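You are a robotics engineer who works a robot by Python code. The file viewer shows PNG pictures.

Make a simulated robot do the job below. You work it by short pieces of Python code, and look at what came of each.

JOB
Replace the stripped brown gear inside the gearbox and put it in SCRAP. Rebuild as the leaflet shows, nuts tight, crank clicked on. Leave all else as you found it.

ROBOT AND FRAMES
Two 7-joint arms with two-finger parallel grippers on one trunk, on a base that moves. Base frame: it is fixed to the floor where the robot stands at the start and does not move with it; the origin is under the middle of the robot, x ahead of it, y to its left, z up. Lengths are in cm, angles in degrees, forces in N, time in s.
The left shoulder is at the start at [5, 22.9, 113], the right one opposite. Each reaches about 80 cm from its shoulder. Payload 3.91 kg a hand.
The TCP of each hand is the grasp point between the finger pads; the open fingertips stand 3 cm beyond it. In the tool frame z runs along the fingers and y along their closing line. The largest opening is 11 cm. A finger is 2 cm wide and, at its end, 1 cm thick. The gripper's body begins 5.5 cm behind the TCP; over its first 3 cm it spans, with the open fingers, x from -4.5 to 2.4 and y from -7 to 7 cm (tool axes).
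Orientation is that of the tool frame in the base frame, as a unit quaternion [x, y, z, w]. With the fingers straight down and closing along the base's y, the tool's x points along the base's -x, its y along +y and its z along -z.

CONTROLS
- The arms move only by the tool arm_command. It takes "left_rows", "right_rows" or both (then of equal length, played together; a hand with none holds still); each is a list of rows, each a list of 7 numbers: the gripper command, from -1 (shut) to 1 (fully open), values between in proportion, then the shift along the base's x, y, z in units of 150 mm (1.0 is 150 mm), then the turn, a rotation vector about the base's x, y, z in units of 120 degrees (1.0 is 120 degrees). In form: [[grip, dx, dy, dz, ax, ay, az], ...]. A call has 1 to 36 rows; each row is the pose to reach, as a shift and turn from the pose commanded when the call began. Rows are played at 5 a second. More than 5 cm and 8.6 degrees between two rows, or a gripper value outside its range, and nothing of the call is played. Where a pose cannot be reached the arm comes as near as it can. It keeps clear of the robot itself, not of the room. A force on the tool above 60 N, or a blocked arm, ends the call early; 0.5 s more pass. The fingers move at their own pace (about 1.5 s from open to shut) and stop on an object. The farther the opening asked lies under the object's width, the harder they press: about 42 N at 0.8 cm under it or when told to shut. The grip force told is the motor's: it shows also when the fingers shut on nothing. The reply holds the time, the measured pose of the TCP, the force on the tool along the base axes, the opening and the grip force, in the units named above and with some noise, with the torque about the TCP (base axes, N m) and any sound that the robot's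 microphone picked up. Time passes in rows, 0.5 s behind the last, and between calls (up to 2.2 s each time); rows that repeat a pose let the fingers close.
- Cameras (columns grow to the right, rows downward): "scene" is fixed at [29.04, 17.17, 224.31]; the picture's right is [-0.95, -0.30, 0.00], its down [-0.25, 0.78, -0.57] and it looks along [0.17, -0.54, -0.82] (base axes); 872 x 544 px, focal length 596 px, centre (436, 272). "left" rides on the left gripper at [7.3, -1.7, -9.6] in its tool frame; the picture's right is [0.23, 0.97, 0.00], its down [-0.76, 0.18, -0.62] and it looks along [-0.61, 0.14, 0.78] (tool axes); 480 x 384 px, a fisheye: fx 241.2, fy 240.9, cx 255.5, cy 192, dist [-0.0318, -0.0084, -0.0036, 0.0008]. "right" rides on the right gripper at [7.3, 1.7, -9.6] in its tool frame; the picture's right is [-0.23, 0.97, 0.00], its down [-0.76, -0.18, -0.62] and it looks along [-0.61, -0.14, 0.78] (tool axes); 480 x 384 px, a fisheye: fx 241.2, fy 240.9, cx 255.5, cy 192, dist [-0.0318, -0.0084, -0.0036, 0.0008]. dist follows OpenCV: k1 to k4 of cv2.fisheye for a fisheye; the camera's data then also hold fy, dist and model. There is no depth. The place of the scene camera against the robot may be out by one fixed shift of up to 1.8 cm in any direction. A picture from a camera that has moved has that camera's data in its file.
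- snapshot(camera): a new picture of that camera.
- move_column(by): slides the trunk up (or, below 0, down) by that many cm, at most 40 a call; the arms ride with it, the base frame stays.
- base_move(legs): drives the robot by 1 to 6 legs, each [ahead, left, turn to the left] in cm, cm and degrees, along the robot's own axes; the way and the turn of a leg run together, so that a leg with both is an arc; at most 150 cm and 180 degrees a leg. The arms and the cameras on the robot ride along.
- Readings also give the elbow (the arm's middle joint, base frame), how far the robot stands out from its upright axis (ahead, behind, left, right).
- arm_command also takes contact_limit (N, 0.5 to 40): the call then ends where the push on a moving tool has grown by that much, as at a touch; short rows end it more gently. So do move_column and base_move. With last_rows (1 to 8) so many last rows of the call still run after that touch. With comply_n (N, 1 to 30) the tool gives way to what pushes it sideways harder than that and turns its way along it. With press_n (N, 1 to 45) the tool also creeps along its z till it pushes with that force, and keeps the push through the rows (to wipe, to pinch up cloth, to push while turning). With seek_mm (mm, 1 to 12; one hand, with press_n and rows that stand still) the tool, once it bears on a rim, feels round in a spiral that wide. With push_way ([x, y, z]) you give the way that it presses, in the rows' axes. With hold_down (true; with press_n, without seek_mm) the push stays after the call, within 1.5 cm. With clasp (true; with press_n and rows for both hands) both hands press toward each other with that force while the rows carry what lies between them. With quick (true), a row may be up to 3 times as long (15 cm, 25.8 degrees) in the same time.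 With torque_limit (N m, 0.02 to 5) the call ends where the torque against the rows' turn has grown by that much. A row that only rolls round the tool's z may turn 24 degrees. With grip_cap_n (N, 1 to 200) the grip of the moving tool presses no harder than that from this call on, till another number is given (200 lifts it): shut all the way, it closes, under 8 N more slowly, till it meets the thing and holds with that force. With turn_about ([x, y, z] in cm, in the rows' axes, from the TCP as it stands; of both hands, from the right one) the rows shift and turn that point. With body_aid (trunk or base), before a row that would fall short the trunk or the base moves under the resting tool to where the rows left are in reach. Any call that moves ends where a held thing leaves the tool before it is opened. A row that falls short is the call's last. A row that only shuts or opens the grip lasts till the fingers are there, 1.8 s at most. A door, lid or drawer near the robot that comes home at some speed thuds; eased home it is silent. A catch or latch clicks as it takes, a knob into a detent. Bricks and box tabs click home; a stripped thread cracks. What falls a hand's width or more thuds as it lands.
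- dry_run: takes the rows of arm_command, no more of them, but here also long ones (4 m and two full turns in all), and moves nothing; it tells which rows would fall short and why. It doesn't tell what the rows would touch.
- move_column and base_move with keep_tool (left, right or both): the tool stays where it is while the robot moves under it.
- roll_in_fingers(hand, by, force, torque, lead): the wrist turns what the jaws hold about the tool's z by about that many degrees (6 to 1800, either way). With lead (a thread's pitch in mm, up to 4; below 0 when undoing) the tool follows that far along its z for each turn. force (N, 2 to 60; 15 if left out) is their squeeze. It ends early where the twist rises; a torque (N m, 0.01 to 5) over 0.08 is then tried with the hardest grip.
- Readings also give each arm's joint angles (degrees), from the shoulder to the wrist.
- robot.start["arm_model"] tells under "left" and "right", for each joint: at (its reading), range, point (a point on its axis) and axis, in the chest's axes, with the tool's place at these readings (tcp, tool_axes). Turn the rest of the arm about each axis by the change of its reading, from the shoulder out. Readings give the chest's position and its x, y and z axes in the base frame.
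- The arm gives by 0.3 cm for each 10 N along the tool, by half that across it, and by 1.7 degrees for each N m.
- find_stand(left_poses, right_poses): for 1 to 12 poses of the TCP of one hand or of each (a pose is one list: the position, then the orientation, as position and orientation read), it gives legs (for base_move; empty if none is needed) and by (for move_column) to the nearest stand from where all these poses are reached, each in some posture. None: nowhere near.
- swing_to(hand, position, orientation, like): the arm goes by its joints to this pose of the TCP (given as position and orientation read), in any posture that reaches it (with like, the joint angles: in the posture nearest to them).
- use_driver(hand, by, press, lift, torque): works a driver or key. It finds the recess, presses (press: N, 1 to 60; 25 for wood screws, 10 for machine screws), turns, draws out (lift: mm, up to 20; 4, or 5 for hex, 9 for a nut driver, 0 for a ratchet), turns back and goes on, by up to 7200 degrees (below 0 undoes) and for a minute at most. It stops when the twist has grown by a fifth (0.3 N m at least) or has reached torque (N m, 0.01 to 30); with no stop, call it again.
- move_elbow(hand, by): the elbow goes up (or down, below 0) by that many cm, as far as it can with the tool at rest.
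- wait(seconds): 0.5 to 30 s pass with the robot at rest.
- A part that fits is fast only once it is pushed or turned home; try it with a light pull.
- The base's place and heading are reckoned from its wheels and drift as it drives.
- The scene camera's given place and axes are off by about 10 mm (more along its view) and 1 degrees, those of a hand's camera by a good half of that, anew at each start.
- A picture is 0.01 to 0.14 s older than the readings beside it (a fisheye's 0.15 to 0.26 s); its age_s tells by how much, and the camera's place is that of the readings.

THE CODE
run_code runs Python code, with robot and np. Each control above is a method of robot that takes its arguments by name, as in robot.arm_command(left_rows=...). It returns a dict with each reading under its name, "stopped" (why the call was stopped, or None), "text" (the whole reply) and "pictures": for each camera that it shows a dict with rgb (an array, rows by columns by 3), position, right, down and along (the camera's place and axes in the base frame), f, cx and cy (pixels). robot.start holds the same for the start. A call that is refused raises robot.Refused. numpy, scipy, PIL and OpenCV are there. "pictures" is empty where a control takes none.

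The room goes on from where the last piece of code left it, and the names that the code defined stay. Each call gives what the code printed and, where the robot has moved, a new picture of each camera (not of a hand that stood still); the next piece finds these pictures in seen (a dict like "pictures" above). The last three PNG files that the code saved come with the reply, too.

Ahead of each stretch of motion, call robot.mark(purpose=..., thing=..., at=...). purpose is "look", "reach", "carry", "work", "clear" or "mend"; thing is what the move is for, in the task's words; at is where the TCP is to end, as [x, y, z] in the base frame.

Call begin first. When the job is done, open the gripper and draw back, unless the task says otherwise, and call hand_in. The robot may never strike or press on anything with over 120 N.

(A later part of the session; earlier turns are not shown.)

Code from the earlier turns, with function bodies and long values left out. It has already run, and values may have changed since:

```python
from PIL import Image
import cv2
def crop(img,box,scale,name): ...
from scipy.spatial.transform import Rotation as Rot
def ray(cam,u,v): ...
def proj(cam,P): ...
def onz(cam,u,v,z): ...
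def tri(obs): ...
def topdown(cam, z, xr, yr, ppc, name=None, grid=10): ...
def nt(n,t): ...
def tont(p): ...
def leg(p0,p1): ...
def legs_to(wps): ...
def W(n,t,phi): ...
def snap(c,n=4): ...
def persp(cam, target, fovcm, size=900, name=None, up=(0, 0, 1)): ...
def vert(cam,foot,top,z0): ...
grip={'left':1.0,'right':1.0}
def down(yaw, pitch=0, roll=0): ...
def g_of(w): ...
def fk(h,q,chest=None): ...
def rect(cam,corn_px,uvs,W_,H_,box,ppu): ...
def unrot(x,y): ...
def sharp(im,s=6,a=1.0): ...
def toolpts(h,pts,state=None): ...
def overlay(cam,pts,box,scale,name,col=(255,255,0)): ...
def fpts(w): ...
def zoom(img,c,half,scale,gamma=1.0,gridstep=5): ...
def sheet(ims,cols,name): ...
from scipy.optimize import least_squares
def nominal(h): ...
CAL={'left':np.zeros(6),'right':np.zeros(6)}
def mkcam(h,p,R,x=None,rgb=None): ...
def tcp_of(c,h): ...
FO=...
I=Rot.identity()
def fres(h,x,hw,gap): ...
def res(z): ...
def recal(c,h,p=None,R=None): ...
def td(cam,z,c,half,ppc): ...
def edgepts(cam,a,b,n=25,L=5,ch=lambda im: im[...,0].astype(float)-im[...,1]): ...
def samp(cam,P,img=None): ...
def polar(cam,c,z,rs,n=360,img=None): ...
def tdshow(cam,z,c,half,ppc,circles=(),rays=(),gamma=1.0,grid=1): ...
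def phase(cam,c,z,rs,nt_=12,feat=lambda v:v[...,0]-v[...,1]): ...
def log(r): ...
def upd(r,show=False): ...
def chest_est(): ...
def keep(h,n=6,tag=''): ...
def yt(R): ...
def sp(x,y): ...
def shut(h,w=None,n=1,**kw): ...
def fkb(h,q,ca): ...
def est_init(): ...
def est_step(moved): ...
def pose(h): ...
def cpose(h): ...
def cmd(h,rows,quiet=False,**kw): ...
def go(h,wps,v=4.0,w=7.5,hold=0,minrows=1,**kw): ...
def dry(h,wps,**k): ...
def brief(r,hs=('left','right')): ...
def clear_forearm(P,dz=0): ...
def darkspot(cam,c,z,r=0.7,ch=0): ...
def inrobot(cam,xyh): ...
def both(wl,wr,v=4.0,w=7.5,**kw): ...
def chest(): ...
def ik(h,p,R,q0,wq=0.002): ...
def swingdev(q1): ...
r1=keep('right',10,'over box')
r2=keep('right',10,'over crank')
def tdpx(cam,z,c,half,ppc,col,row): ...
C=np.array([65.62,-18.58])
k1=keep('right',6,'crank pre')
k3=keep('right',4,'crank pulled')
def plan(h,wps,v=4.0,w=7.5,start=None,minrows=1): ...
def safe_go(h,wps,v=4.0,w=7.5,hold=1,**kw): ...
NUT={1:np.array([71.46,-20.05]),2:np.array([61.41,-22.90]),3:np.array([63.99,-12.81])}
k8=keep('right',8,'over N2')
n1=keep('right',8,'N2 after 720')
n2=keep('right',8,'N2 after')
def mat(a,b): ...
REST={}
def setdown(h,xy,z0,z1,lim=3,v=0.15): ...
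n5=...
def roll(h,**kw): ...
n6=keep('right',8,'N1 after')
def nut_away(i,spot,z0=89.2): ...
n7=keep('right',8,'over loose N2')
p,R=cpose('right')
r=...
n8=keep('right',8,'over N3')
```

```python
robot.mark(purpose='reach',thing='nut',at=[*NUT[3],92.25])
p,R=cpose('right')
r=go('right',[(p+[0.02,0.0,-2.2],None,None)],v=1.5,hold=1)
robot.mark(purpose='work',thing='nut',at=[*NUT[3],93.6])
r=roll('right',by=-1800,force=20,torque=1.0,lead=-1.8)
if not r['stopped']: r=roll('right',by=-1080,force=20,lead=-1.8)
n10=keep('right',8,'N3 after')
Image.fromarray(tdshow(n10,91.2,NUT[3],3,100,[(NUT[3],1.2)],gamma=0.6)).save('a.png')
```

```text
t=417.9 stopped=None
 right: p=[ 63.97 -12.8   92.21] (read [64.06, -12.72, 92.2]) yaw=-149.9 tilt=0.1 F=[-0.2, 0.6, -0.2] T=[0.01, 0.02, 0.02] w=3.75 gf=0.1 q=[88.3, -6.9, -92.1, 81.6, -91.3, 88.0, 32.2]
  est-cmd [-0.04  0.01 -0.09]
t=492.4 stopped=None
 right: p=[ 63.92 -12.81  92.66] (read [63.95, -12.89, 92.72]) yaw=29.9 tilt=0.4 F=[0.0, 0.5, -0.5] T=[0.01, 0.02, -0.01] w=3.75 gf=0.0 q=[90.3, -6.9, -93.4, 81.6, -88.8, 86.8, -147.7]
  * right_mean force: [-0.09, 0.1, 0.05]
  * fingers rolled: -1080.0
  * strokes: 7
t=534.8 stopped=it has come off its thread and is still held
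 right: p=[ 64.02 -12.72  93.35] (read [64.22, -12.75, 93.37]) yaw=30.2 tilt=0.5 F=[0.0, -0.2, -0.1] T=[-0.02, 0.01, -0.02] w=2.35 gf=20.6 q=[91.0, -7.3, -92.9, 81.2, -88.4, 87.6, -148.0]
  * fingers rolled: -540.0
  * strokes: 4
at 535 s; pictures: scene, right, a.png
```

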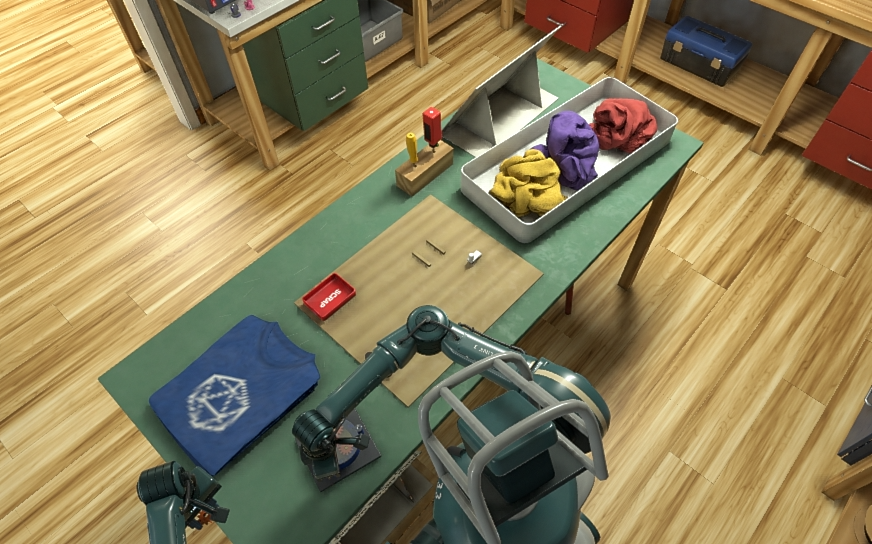

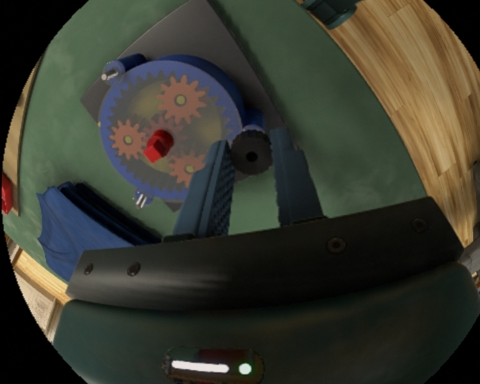

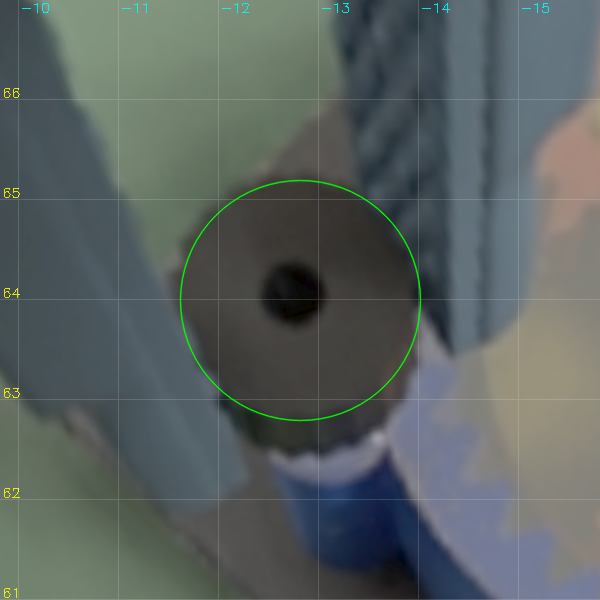

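```python
r=nut_away(3,mat(2.8,3.2),88.8)
robot.mark(purpose='reach',thing='cover',at=[*C,91.6])
p,R=cpose('right')
r=safe_go('right',[(p+[0,0,3],None,None),([60,-28,96.5],down(-95),1.0),([*C,96.5],down(-134),None),([*C,95],None,None)],v=3.5)
v1=keep('right',10,'over cover')
Image.fromarray(tdshow(v1,88.75,C,7.5,80,[(C,5.4)],gamma=0.75)).save('a.png')
persp(n10,[*C,88.5],15,1000,'b.png');
```

```text
t=538.5 stopped=None
 right: p=[ 54.28 -36.31  88.9 ] (read [54.29, -36.34, 88.9]) yaw=-59.8 tilt=0.1 F=[0.1, -0.1, -0.2] T=[0.0, 0.03, 0.02] w=2.35 gf=20.5 q=[88.9, 38.9, -98.5, 113.5, -94.4, 82.0, -71.5]
  est-cmd [-0.02  0.07  0.1 ]
t=540.6 stopped=stopped in row 8 (right hand): the force on the tool changed by as much as was asked; the commanded pose now lies on the row's line, as far along as the tool got
 right: p=[ 54.28 -36.35  87.98] (read [54.31, -36.4, 87.9]) yaw=-59.7 tilt=0.2 F=[0.6, 0.6, -0.2] T=[-0.01, 0.02, 0.0] w=2.35 gf=20.4 q=[87.8, 38.8, -99.1, 113.1, -95.6, 81.1, -71.7]
t=544.2 stopped=None
 right: p=[ 65.57 -18.61  94.96] (read [65.66, -18.63, 94.89]) yaw=-134.5 tilt=0.2 F=[-0.3, 0.6, -0.4] T=[0.02, 0.01, 0.01] w=11.0 gf=0.0 q=[93.9, 0.4, -93.1, 82.2, -85.6, 87.7, 9.9]
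  est-cmd [-0.05 -0.03 -0.04]
at 544 s; pictures: scene, right, a.png, b.png
```

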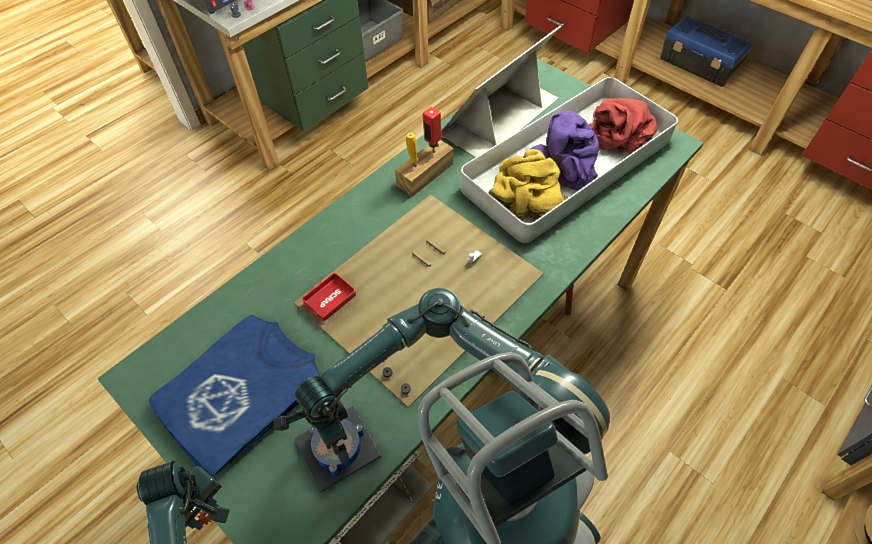

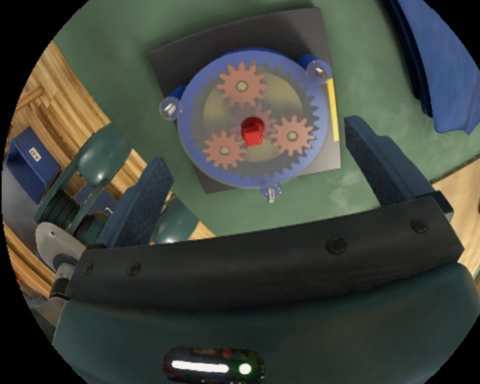

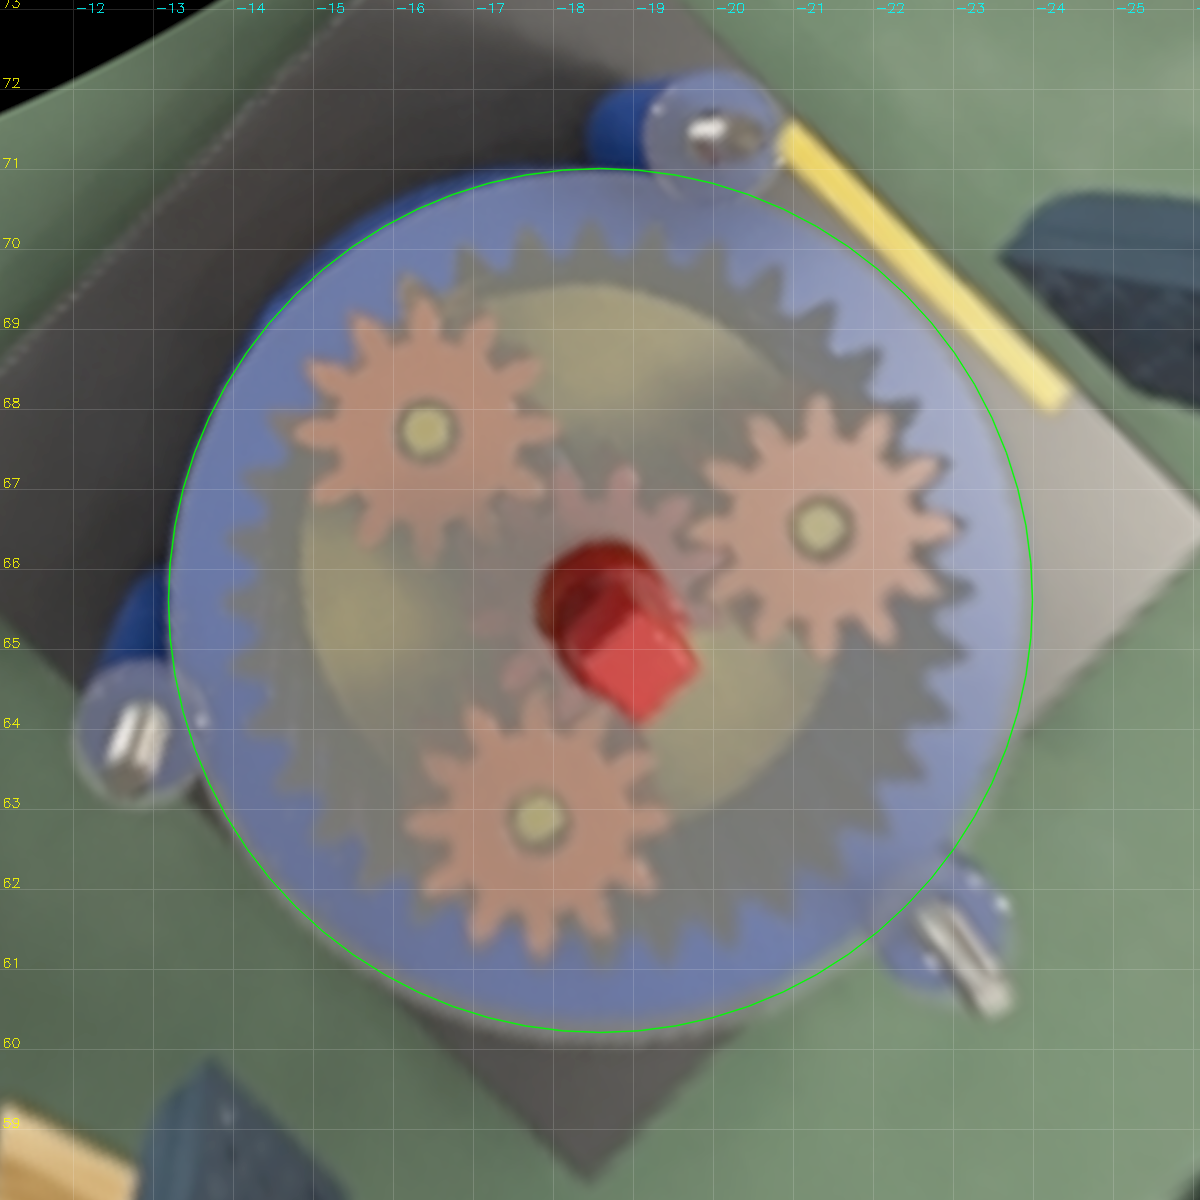

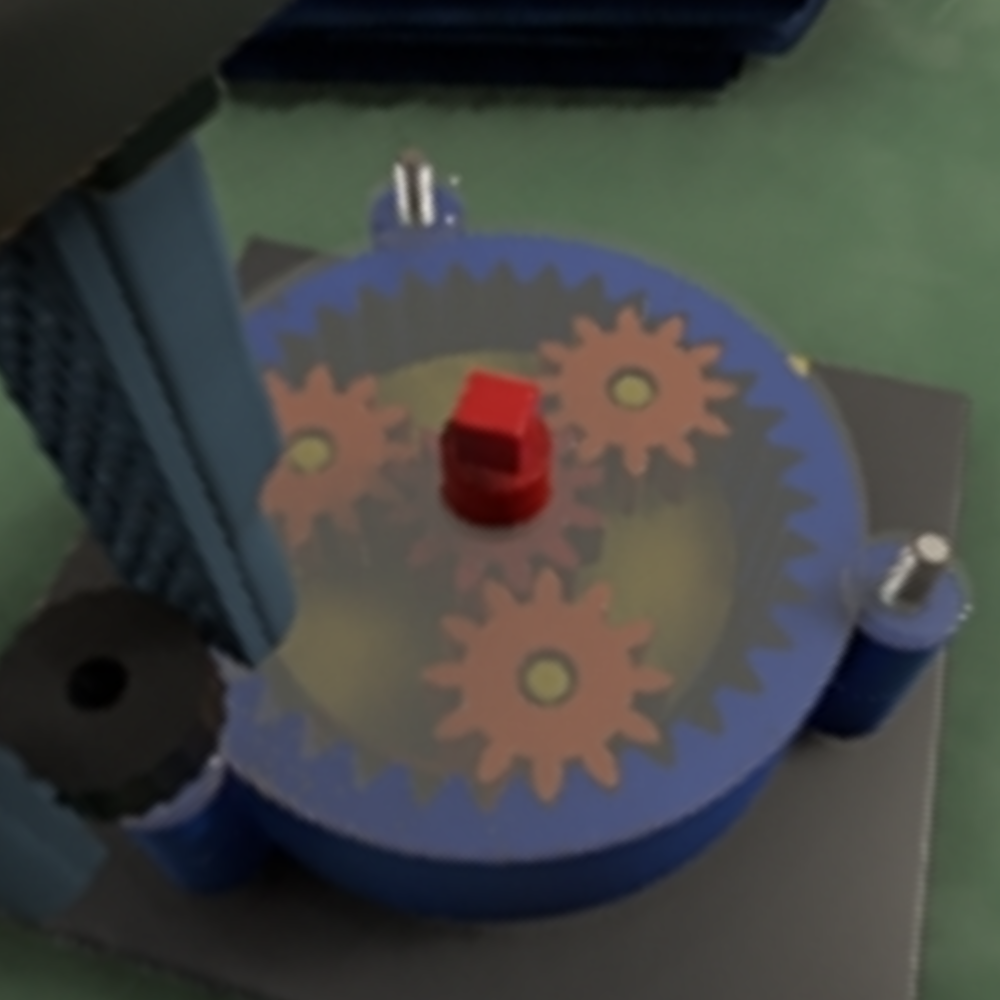

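```python
def blob(cam,c,z,r=0.42,feat=lambda v:v[...,1]-v[...,2]+0.5*(v[...,1]-v[...,0]),it=3,sig=0.17):
    # centre of a small bright spot, by iterated weighted centroid in the plane z
    c=np.array(c[:2],float)
    for _ in range(it):
        f=feat(td(cam,z,c,r,60).astype(float)); n=f.shape[0]; X,Y=np.meshgrid(*[r-(np.arange(n)+.5)/60]*2,indexing='ij')
        m=np.hypot(X,Y)<r; lo,hi=np.percentile(f[m],[25,95]); w=np.clip((f-lo)/(hi-lo+1e-6)-0.35,0,0.5)*m
        c=c+[(w*X).sum()/w.sum(),(w*Y).sum()/w.sum()]
    return np.array([*c,z]),hi-lo
VW=dict(r1=r1,r2=r2,k1=k1,k3=k3,k8=k8,n1=n1,n2=n2,n5=n5,n6=n6,n7=n7,n8=n8,n10=n10,v1=v1)
PIN={'A':[67.77,-16.47],'B':[66.41,-21.5],'C':[62.7,-17.85]}
tiles=[];det={}
for k,c in VW.items():
    for n_,p_ in PIN.items():
        uv=proj(c,[*p_,88.35])
        if not(20<uv[0]<460 and 8<uv[1]<230): continue
        try: P,con=blob(c,p_,88.35)
        except Exception: continue
        if not np.isfinite(P).all(): continue
        det[k,n_]=(P,con); t=tdshow(c,88.35,p_,1.0,60,[(P,0.3)],grid=0); cv2.putText(t,f'{k}{n_} {con:.0f}',(2,12),0,0.45,(255,255,255),1); tiles.append(t)
sheet(tiles,10,'a.png')
for k,v in det.items(): print(k,v[0][:2]-PIN[k[1]],end='; ')
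```

```text
('r1', 'A') [ 0.196 -0.251]; ('r1', 'B') [-0.002 -0.002]; ('r1', 'C') [-0.041 -0.032]; ('r2', 'A') [-0.044  0.1  ]; ('r2', 'B') [0.011 0.019]; ('r2', 'C') [-0.049 -0.001]; ('k1', 'A') [-0.123  0.043]; ('k1', 'B') [-0.034 -0.162]; ('k1', 'C') [ 0.104 -0.218]; ('k3', 'A') [-0.122  0.037]; ('k3', 'B') [-0.038 -0.048]; ('k3', 'C') [-0.111 -0.456]; ('k8', 'A') [-0.038  0.026]; ('k8', 'B') [0.06  0.018]; ('k8', 'C') [ 0.054 -0.016]; ('n1', 'A') [ 0.089 -0.172]; ('n1', 'B') [0.232 0.049]; ('n1', 'C') [-0.082  0.179]; ('n2', 'A') [0.382 0.359]; ('n2', 'B') [0.181 0.114]; ('n2', 'C') [0.108 0.106]; ('n5', 'A') [0.063 0.064]; ('n5', 'B') [0.122 0.018]; ('n5', 'C') [-0.107 -0.102]; ('n6', 'A') [-0.043  0.056]; ('n6', 'B') [0.067 0.042]; ('n7', 'A') [-0.062  0.072]; ('n7', 'B') [0.026 0.042]; ('n7', 'C') [-0.005 -0.001]; ('n8', 'A') [-0.104  0.067]; ('n8', 'B') [-0.209  0.13 ]; ('n8', 'C') [-0.068  0.027]; ('n10', 'A') [0.078 0.064]; ('n10', 'B') [0.159 0.02 ]; ('n10', 'C') [ 0.11  -0.002]; ('v1', 'A') [-0.121  0.032]; ('v1', 'B') [-0.002  0.026]; ('v1', 'C') [-0.022 -0.031];
at 544 s; pictures: a.png
```

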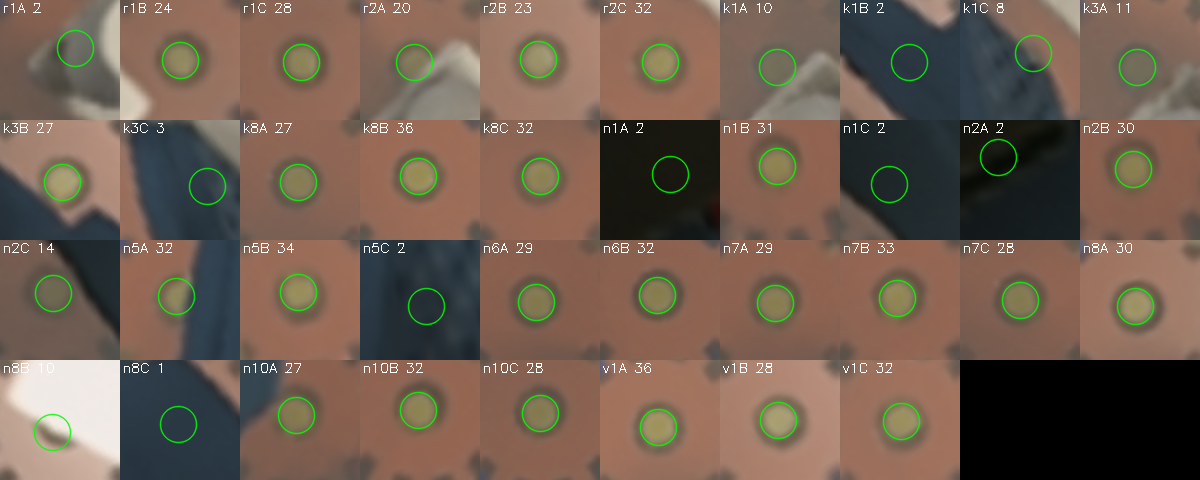

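```python
bad={('r1','A'),('r2','A'),('k1','A'),('k1','B'),('k1','C'),('k3','A'),('k3','C'),('n1','A'),('n1','C'),('n2','A'),('n2','C'),('n5','A'),('n5','C'),('n8','B'),('n8','C')}
ob=[(k,n_,proj(VW[k],P)) for (k,n_),(P,con) in det.items() if (k,n_) not in bad]
# plate corners, refined with cornerSubPix
PL={'P1':[65.3,-29.1],'P2':[55.15,-19.15],'P3':[65.9,-8.1],'P4':[76.1,-18.05]}
tiles=[]
for k,c in VW.items():
    g=cv2.cvtColor(c['rgb'],cv2.COLOR_RGB2GRAY)
    for n_,p_ in PL.items():
        uv=proj(c,[*p_,85.0])
        if not(15<uv[0]<465 and 8<uv[1]<225) or c['rgb'][int(uv[1]),int(uv[0])].sum()<20: continue
        t=tdshow(c,85.0,p_,1.2,50,[(p_,0.05)],grid=0,gamma=0.7); cv2.putText(t,f'{k}{n_}',(2,12),0,0.45,(255,255,255),1); tiles.append(t)
sheet(tiles,10,'a.png')
FO['right']=FO['right'][:4]+[(3.8,1,1,281.6,127.0),(3.8,-1,-1,222.8,167.3)][:0]+[(2.31,1,1,269.2,129.3),(2.31,-1,1,226.3,139.2),(2.31,-1,-1,235.3,166)]
keys=sorted({o[0] for o in ob})
def ba(z):
    x=z[:6]; pts=z[6:15].reshape(3,3); dv=z[15:].reshape(-1,3); o=[]
    cams={k:mkcam('right',VW[k]['p']+dv[i],VW[k]['R'],x) for i,k in enumerate(keys)}
    for k,n_,uv in ob: o.append((proj(cams[k],pts['ABC'.index(n_)])-uv)/0.25)
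    o+=[fres('right',x,0.982,0.064)/0.4,x[:3]/0.6,x[3:]/0.6,dv.ravel()/0.05,(pts[:,2]-pts[:,2].mean())/0.01]
    return np.concatenate(o)
z0=np.r_[CAL['right'],np.array([[*PIN[k],88.35] for k in 'ABC']).ravel(),np.zeros(3*len(keys))]
sol=least_squares(ba,z0); z=sol.x; sd=np.sqrt(np.diag(np.linalg.inv(sol.jac.T@sol.jac)))
print('old',CAL['right'],'new',z[:6],'sd',sd[:6]); pts=z[6:15].reshape(3,3); print(pts,sd[6:9],pts.mean(0),np.linalg.norm(pts-pts.mean(0),axis=1))
print(dict(zip(keys,np.round(z[15:].reshape(-1,3),2).tolist()))); print(np.abs(ba(z)[:2*len(ob)]).mean()*0.25,fres('right',z[:6],0.982,0.064))
```

```text
old [-0.849  0.045  0.217  0.078 -0.041  0.132] new [-0.883  0.078  0.205  0.136  0.101  0.157] sd [0.054 0.051 0.034 0.174 0.226 0.121]
[[ 67.716 -16.418  88.431]
 [ 66.467 -21.449  88.428]
 [ 62.739 -17.85   88.428]] [0.021 0.021 0.045] [ 65.641 -18.573  88.429] [2.991 2.993 2.991]
{'k3': [0.04, 0.05, -0.03], 'k8': [-0.03, 0.04, 0.03], 'n1': [-0.05, 0.02, -0.04], 'n10': [-0.03, -0.03, -0.03], 'n2': [-0.02, -0.04, -0.02], 'n5': [-0.08, 0.03, 0.06], 'n6': [0.0, -0.01, 0.02], 'n7': [0.04, -0.02, 0.01], 'n8': [0.02, -0.03, 0.01], 'r1': [0.05, -0.0, -0.0], 'r2': [0.01, -0.01, -0.02], 'v1': [0.03, 0.02, 0.03]}
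0.07600280342125912 [-0.412 -0.152  0.045  0.23   0.012  0.149 -0.574 -0.087 -0.418  0.193  0.526 -0.608  0.81   0.596]
at 544 s; pictures: a.png
```

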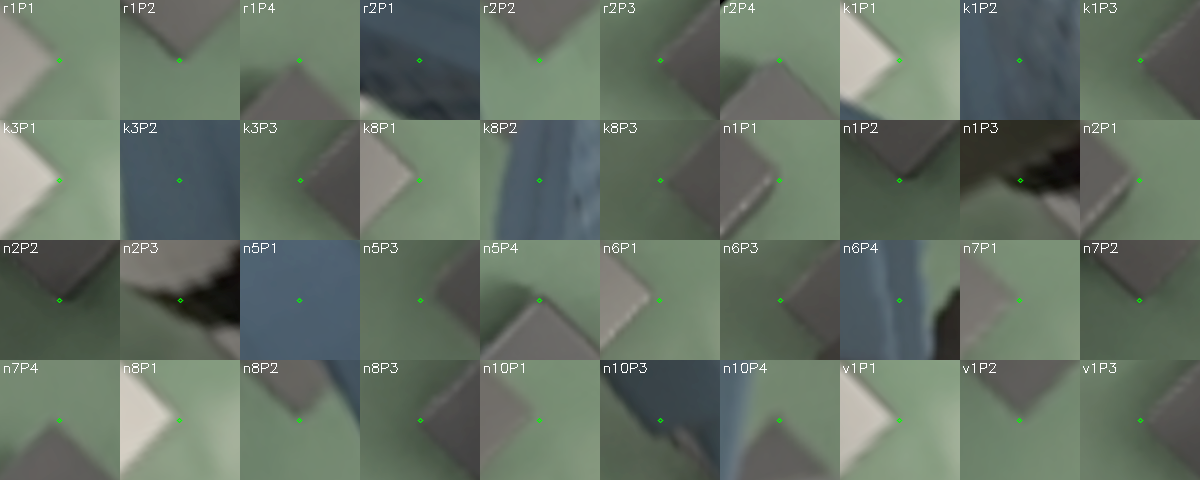

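```python
CAL['right']=z[:6].copy()
for i,k in enumerate(keys):
    c=VW[k]; n_=mkcam('right',c['p']+z[15+3*i:18+3*i],c['R'],rgb=c['rgb']); n_.update(p=c['p']+z[15+3*i:18+3*i],R=c['R']); VW[k]=n_
C=pts.mean(0)[:2].copy(); PIN={k:pts[i,:2].copy() for i,k in enumerate('ABC')}
rs=np.arange(3.9,6.3,0.01)
strips=[]
for k in ['v1','k8','n7','n10','n6','r1']:
    v,a=polar(VW[k],C,88.7,rs,1440); im=np.clip(255*(np.clip(v,0,255)/255)**0.7,0,255).astype(np.uint8).copy()
    for r_ in (4.25,4.8,5.4): im[int(round((r_-3.9)/0.01)),::6]=(255,255,0)
    d=VW[k]['position'][:2]-C; cv2.putText(im,f"{k} cam dir {np.degrees(np.arctan2(d[1],d[0]))%360:.0f}",(2,14),0,0.5,(255,255,255),1); strips.append(im)
Image.fromarray(np.vstack(strips)).save('a.png')
```

```text
at 544 s; pictures: a.png
```

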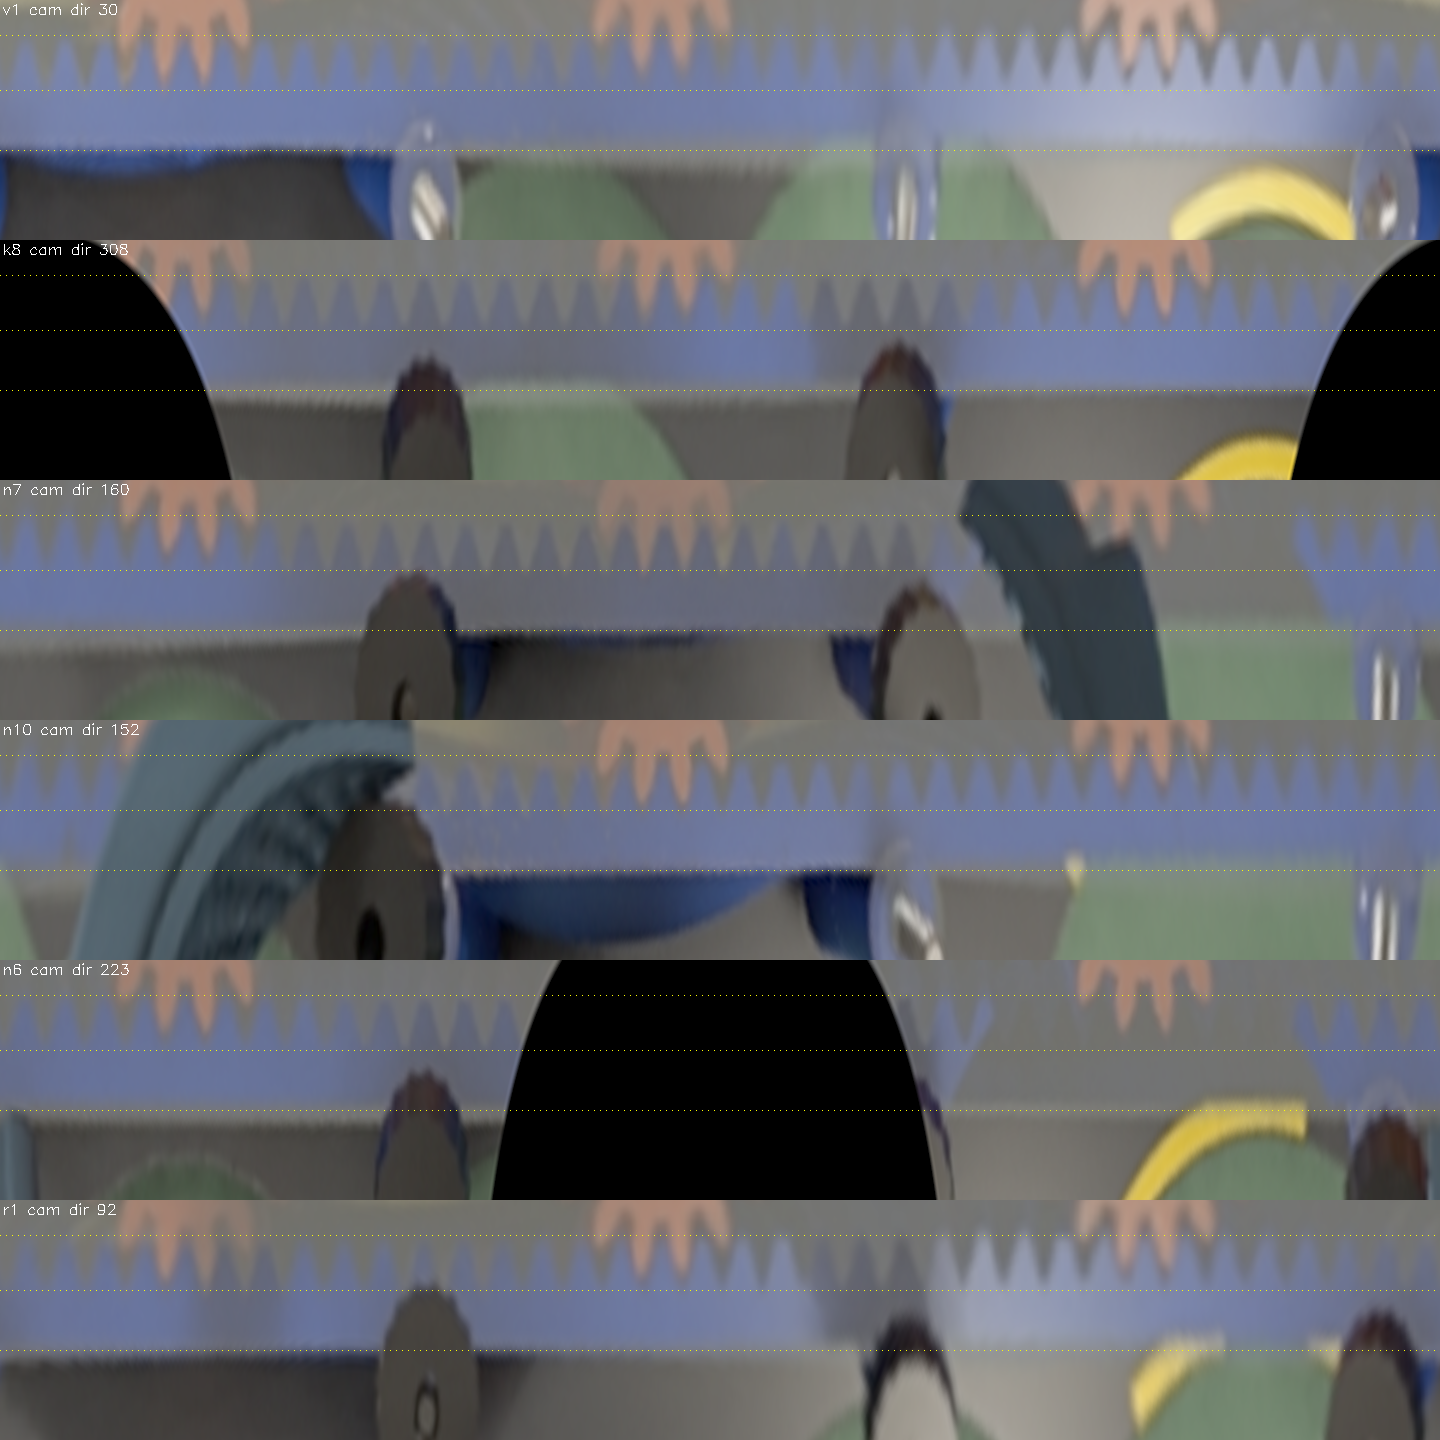

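```python
def intool(cam):
    return mkcam('right' if cam.get('hand','right')=='right' else 'left',[0,0,0],I,rgb=cam['rgb'])
def locate(cam,z,pins,p_only=True):
    # offset of the true hand from the estimated one, judged by the pins
    d=[]
    for n_,p_ in pins.items():
        uv=proj(cam,[*p_,z])
        if not(20<uv[0]<460 and 8<uv[1]<230): continue
        P,con=blob(cam,p_,z)
        if con>18: d.append(np.r_[np.array(p_)-P[:2],con])
    return np.array(d)
robot.mark(purpose='reach',thing='cover',at=[*C,91.65])
r=go('right',[([65.66,-18.56,92.4],None,None)],v=1.2,hold=1)
v2=keep('right',10,'cover pre')
d=locate(v2,88.43,PIN); print(d); print('true hand',v2['p'][:2]+d[:,:2].mean(0),'axis',C)
Image.fromarray(np.hstack([zoom(v2['rgb'],(168,160),30,11,0.7),zoom(v2['rgb'],(340,130),30,11,0.7)])).save('a.png')
```

```text
t=545.5 stopped=None
 right: p=[ 65.58 -18.67  92.37] (read [65.65, -18.67, 92.35]) yaw=-134.5 tilt=0.2 F=[0.3, -0.3, 0.2] T=[0.02, 0.0, 0.02] w=11.0 gf=0.0 q=[91.5, 0.4, -95.0, 82.2, -87.7, 85.4, 9.9]
  est-cmd [-0.08 -0.11 -0.03]
[[ 0.037  0.04  36.625]
 [ 0.042  0.045 26.5  ]
 [ 0.045  0.048 34.5  ]]
true hand [ 65.618 -18.625] axis [ 65.641 -18.573]
at 546 s; pictures: scene, right, a.png
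```

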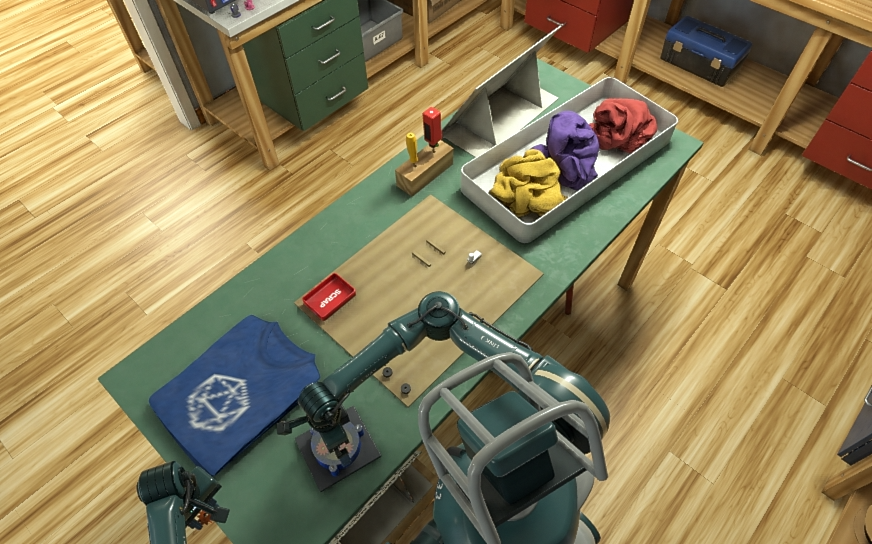

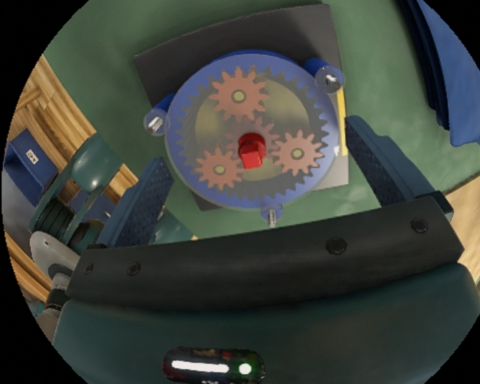

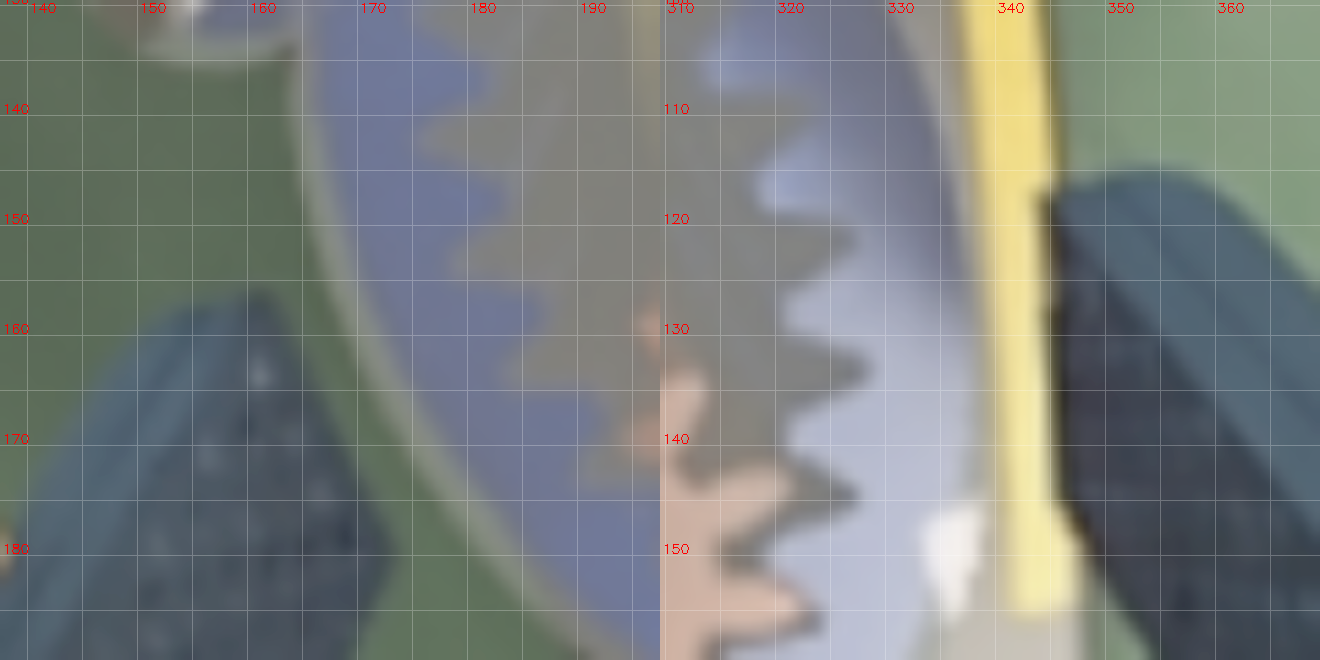

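```python
def rel(h,d,v=0.3,rot=None,g=None,hold=0,**kw):
    p,R=cpose(h); return go(h,[(p+d,(Rot.from_euler('z',rot,degrees=True)*R if rot else None),g)],v=v,hold=hold,**kw)
r=rel('right',[0.02,0.04,-0.71],v=0.25,contact_limit=4)
assert not r['stopped']
r=shut('right',None,2,grip_cap_n=22)
COVER=dict(cmd=cpose('right'),grip=keep('right',10,'cover gripped'))
robot.mark(purpose='carry',thing='cover',at=[*mat(25,18.5),87.8])
r=rel('right',[0,0,1.6],v=0.4,contact_limit=6,hold=1)
COVER['up']=keep('right',10,'cover lifted'); COVER['upcmd']=cpose('right')
Image.fromarray(np.hstack([zoom(COVER['grip']['rgb'],(250,140),110,3.4,0.8,0),zoom(COVER['up']['rgb'],(250,140),110,3.4,0.8,0)])).save('a.png')
```

```text
t=546.8 stopped=None
 right: p=[ 65.66 -18.56  91.7 ] (read [65.67, -18.54, 91.64]) yaw=-134.5 tilt=0.2 F=[0.5, -0.6, 0.5] T=[0.03, 0.01, -0.02] w=11.0 gf=0.0 q=[90.9, 0.1, -95.5, 81.8, -88.2, 84.8, 9.8]
  est-cmd [-0.02 -0.04  0.01]
t=547.8 stopped=None
 right: p=[ 65.65 -18.55  91.7 ] (read [65.65, -18.55, 91.64]) yaw=-134.4 tilt=0.1 F=[0.4, 0.0, -0.3] T=[-0.04, -0.03, 0.01] w=10.72 gf=19.6 q=[90.9, 0.1, -95.5, 81.9, -88.3, 84.8, 9.8]
  * right_mean force: [-0.12, 0.33, 0.21]
  est-cmd [-0.03 -0.03  0.01]
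t=549.4 stopped=None
 right: p=[ 65.65 -18.59  93.16] (read [65.61, -18.63, 93.18]) yaw=-134.5 tilt=0.2 F=[0.0, -0.6, -0.5] T=[0.01, -0.01, 0.01] w=10.69 gf=21.0 q=[92.2, 0.2, -95.2, 82.0, -87.0, 85.3, 9.8]
  est-cmd [-0.03 -0.07 -0.13]
at 549 s; pictures: scene, right, a.png
```

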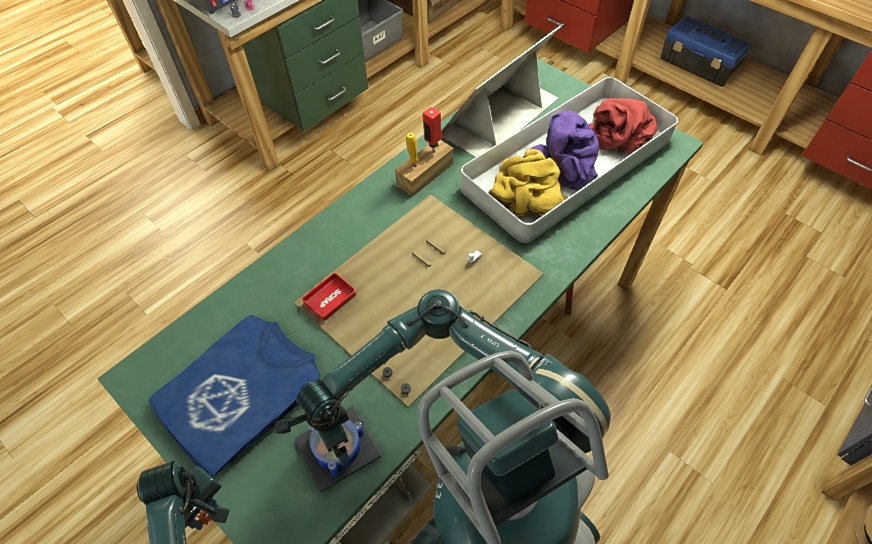

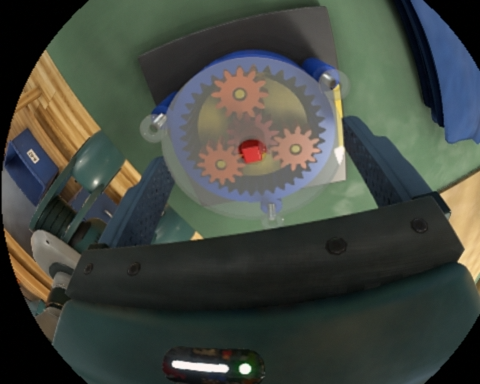

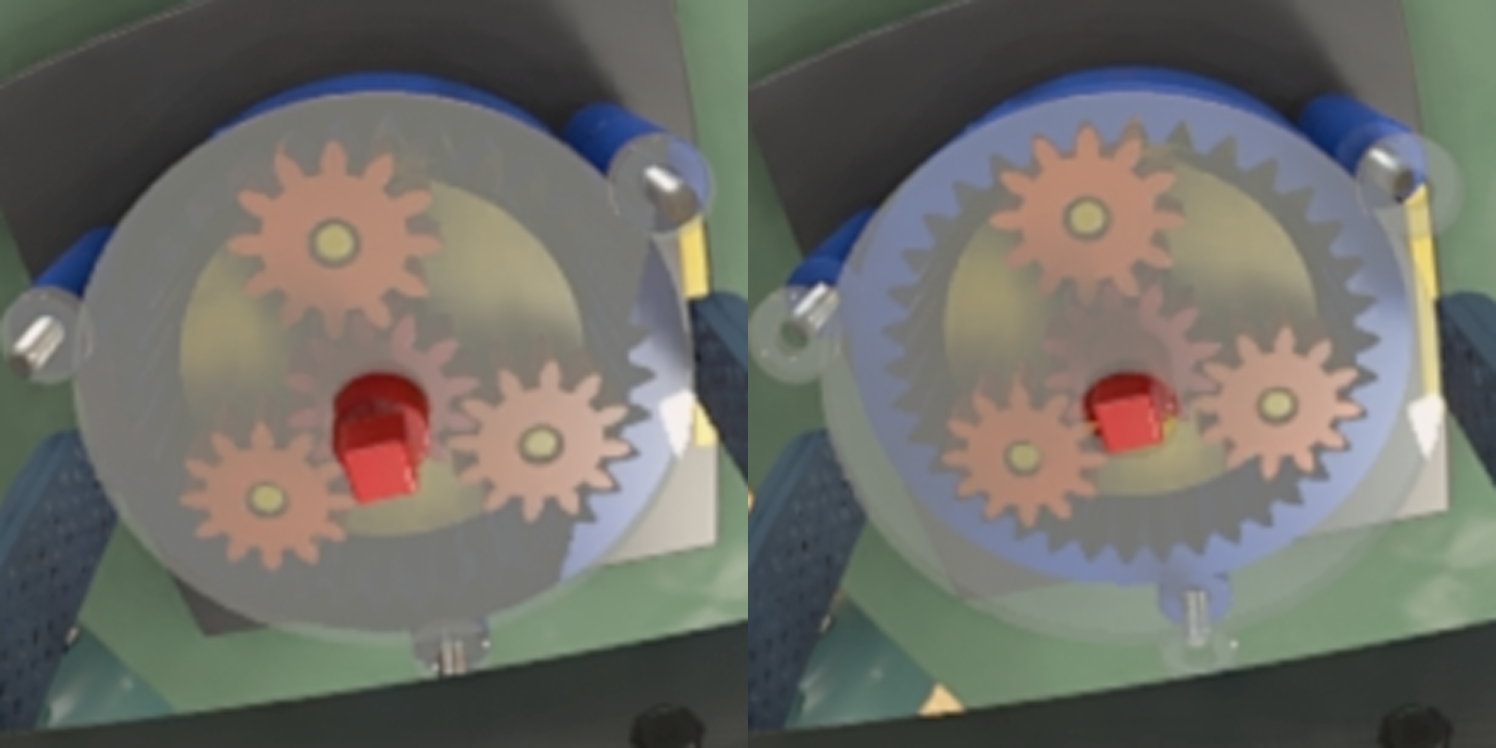

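```python
def carry_to(spot,z0,yaw=None,zt=96.5,v=3.5,up=2.5,hold=0):
    p,R=cpose('right'); Rt=down(yaw) if yaw is not None else R
    a=p+[0,0,up]; zt=max(zt,a[2]); d=np.array(spot)-p[:2]; L=np.linalg.norm(d); u=d/L
    wps=[(a,None,None),([*(p[:2]+u*min(4,L/3)),zt],None,None),([*(np.array(spot)-u*min(4,L/3)),max(zt-1.5,z0+3.5)],Rt,None),([*spot,z0+2],Rt,None),([*spot,z0],None,None)]
    return safe_go('right',wps,v=v,hold=hold)
spot=mat(25,19)
robot.mark(purpose='carry',thing='cover',at=[*spot,87.8])
r=rel('right',[0,0,1.3],v=0.7,contact_limit=6,quiet=True)
r=carry_to(spot,88.6,up=1.5,v=3.0)
r=setdown('right',spot,88.6,87.3,lim=3)
assert r['stopped']
COVER['down']=keep('right',8,'cover down'); COVER['rest']=pose('right'); COVER['spot']=spot
robot.mark(purpose='clear',thing='cover',at=[*spot,92])
shut('right',11,1)
COVER['rel']=keep('right',8,'cover released')
Image.fromarray(np.hstack([zoom(COVER['down']['rgb'],(250,140),110,3.4,0.8,0),zoom(COVER['rel']['rgb'],(250,140),110,3.4,0.8,0)])).save('a.png')
```

```text
t=554.5 stopped=None
 right: p=[ 57.62 -63.44  88.47] (read [57.59, -63.54, 88.38]) yaw=-134.3 tilt=0.4 F=[0.1, -0.3, -1.4] T=[0.0, 0.02, 0.01] w=10.69 gf=20.6 q=[87.7, 49.1, -96.9, 71.8, -89.1, 81.4, -49.2]
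  est-cmd [-0.1  -0.03 -0.13]
t=557.1 stopped=stopped in row 11 (right hand): the force on the tool changed by as much as was asked; the commanded pose now lies on the row's line, as far along as the tool got
 right: p=[ 57.74 -63.45  87.61] (read [57.66, -63.51, 87.68]) yaw=-134.3 tilt=0.3 F=[0.3, -0.1, 0.8] T=[0.01, 0.06, 0.02] w=10.69 gf=21.1 q=[86.7, 48.7, -96.9, 71.1, -89.3, 80.4, -49.4]
t=557.8 stopped=None
 right: p=[ 57.71 -63.42  87.61] (read [57.66, -63.5, 87.68]) yaw=-134.4 tilt=0.2 F=[0.4, 0.6, 0.6] T=[0.0, 0.0, 0.04] w=10.99 gf=0.1 q=[86.7, 48.7, -96.9, 71.1, -89.2, 80.5, -49.4]
  * right_mean force: [0.46, 0.01, 0.53]
  est-cmd [-0.03  0.03 -0.  ]
at 558 s; pictures: scene, right, a.png
```

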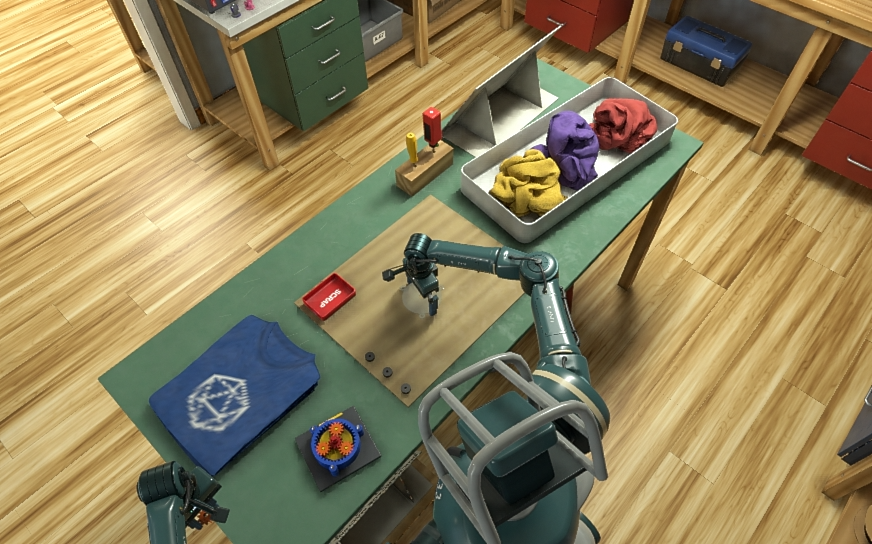

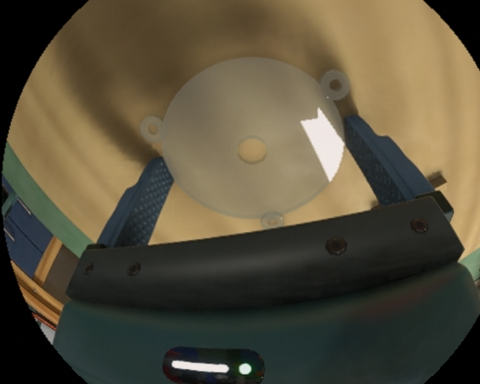

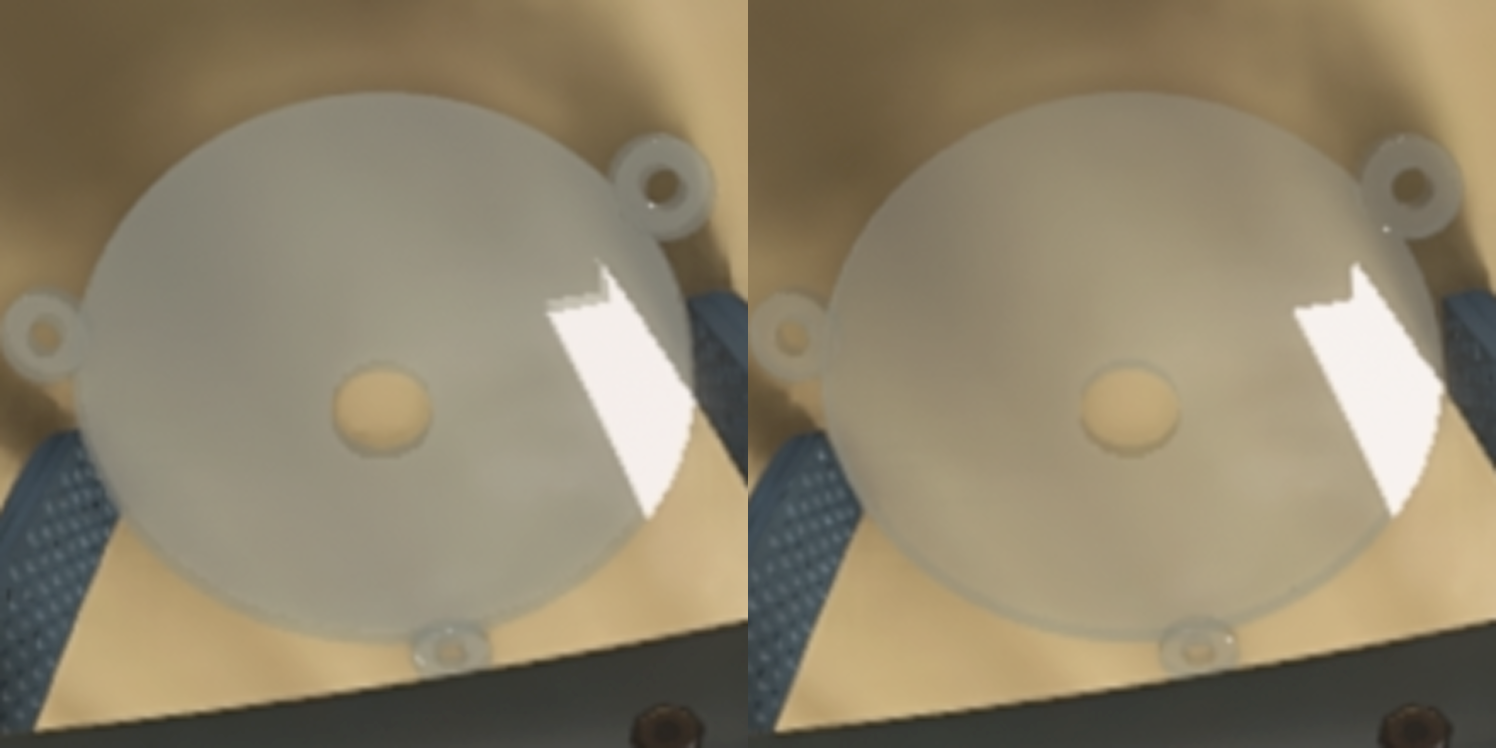

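```python
def back_to(xy,z,yaw,w,zt=96.5,v=3.5,up=2.0,hold=1):
    p,R=cpose('right'); Rt=down(yaw); a=p+[0,0,up]; zt=max(zt,a[2]); d=np.array(xy)-p[:2]; L=np.linalg.norm(d); u=d/L
    g=g_of(w) if w is not None else None
    wps=[(a,None,None),([*(p[:2]+u*min(4,L/3)),min(zt,a[2]+5)],None,g),([*(np.array(xy)-u*min(5,L/3)),max(zt,z+1.5)],Rt,None),([*xy,z+1],Rt,None),([*xy,z],None,None)]
    return safe_go('right',wps,v=v,hold=hold)
robot.mark(purpose='clear',thing='cover',at=[*spot,89])
r=rel('right',[0,0,0.8],v=0.4,quiet=True)
robot.mark(purpose='reach',thing='sun gear',at=[*C,92.9])
r=back_to(C,95,-134,3.0)
s1=keep('right',10,'over sun')
print(locate(s1,88.43,PIN))
Image.fromarray(tdshow(s1,88.45,C,7,80,[(C,5.4),(C,0.8)],gamma=0.7)).save('a.png')
```

```text
t=562.4 stopped=None
 right: p=[ 65.6  -18.57  94.93] (read [65.77, -18.52, 94.91]) yaw=-133.9 tilt=0.3 F=[0.7, -0.7, 0.4] T=[0.02, 0.0, 0.01] w=2.99 gf=0.0 q=[93.9, 0.5, -93.1, 82.2, -85.4, 87.4, 9.2]
  est-cmd [-0.04 -0.   -0.07]
[[ 0.064  0.067 90.   ]
 [-0.023  0.205 89.5  ]]
at 562 s; pictures: scene, right, a.png
```

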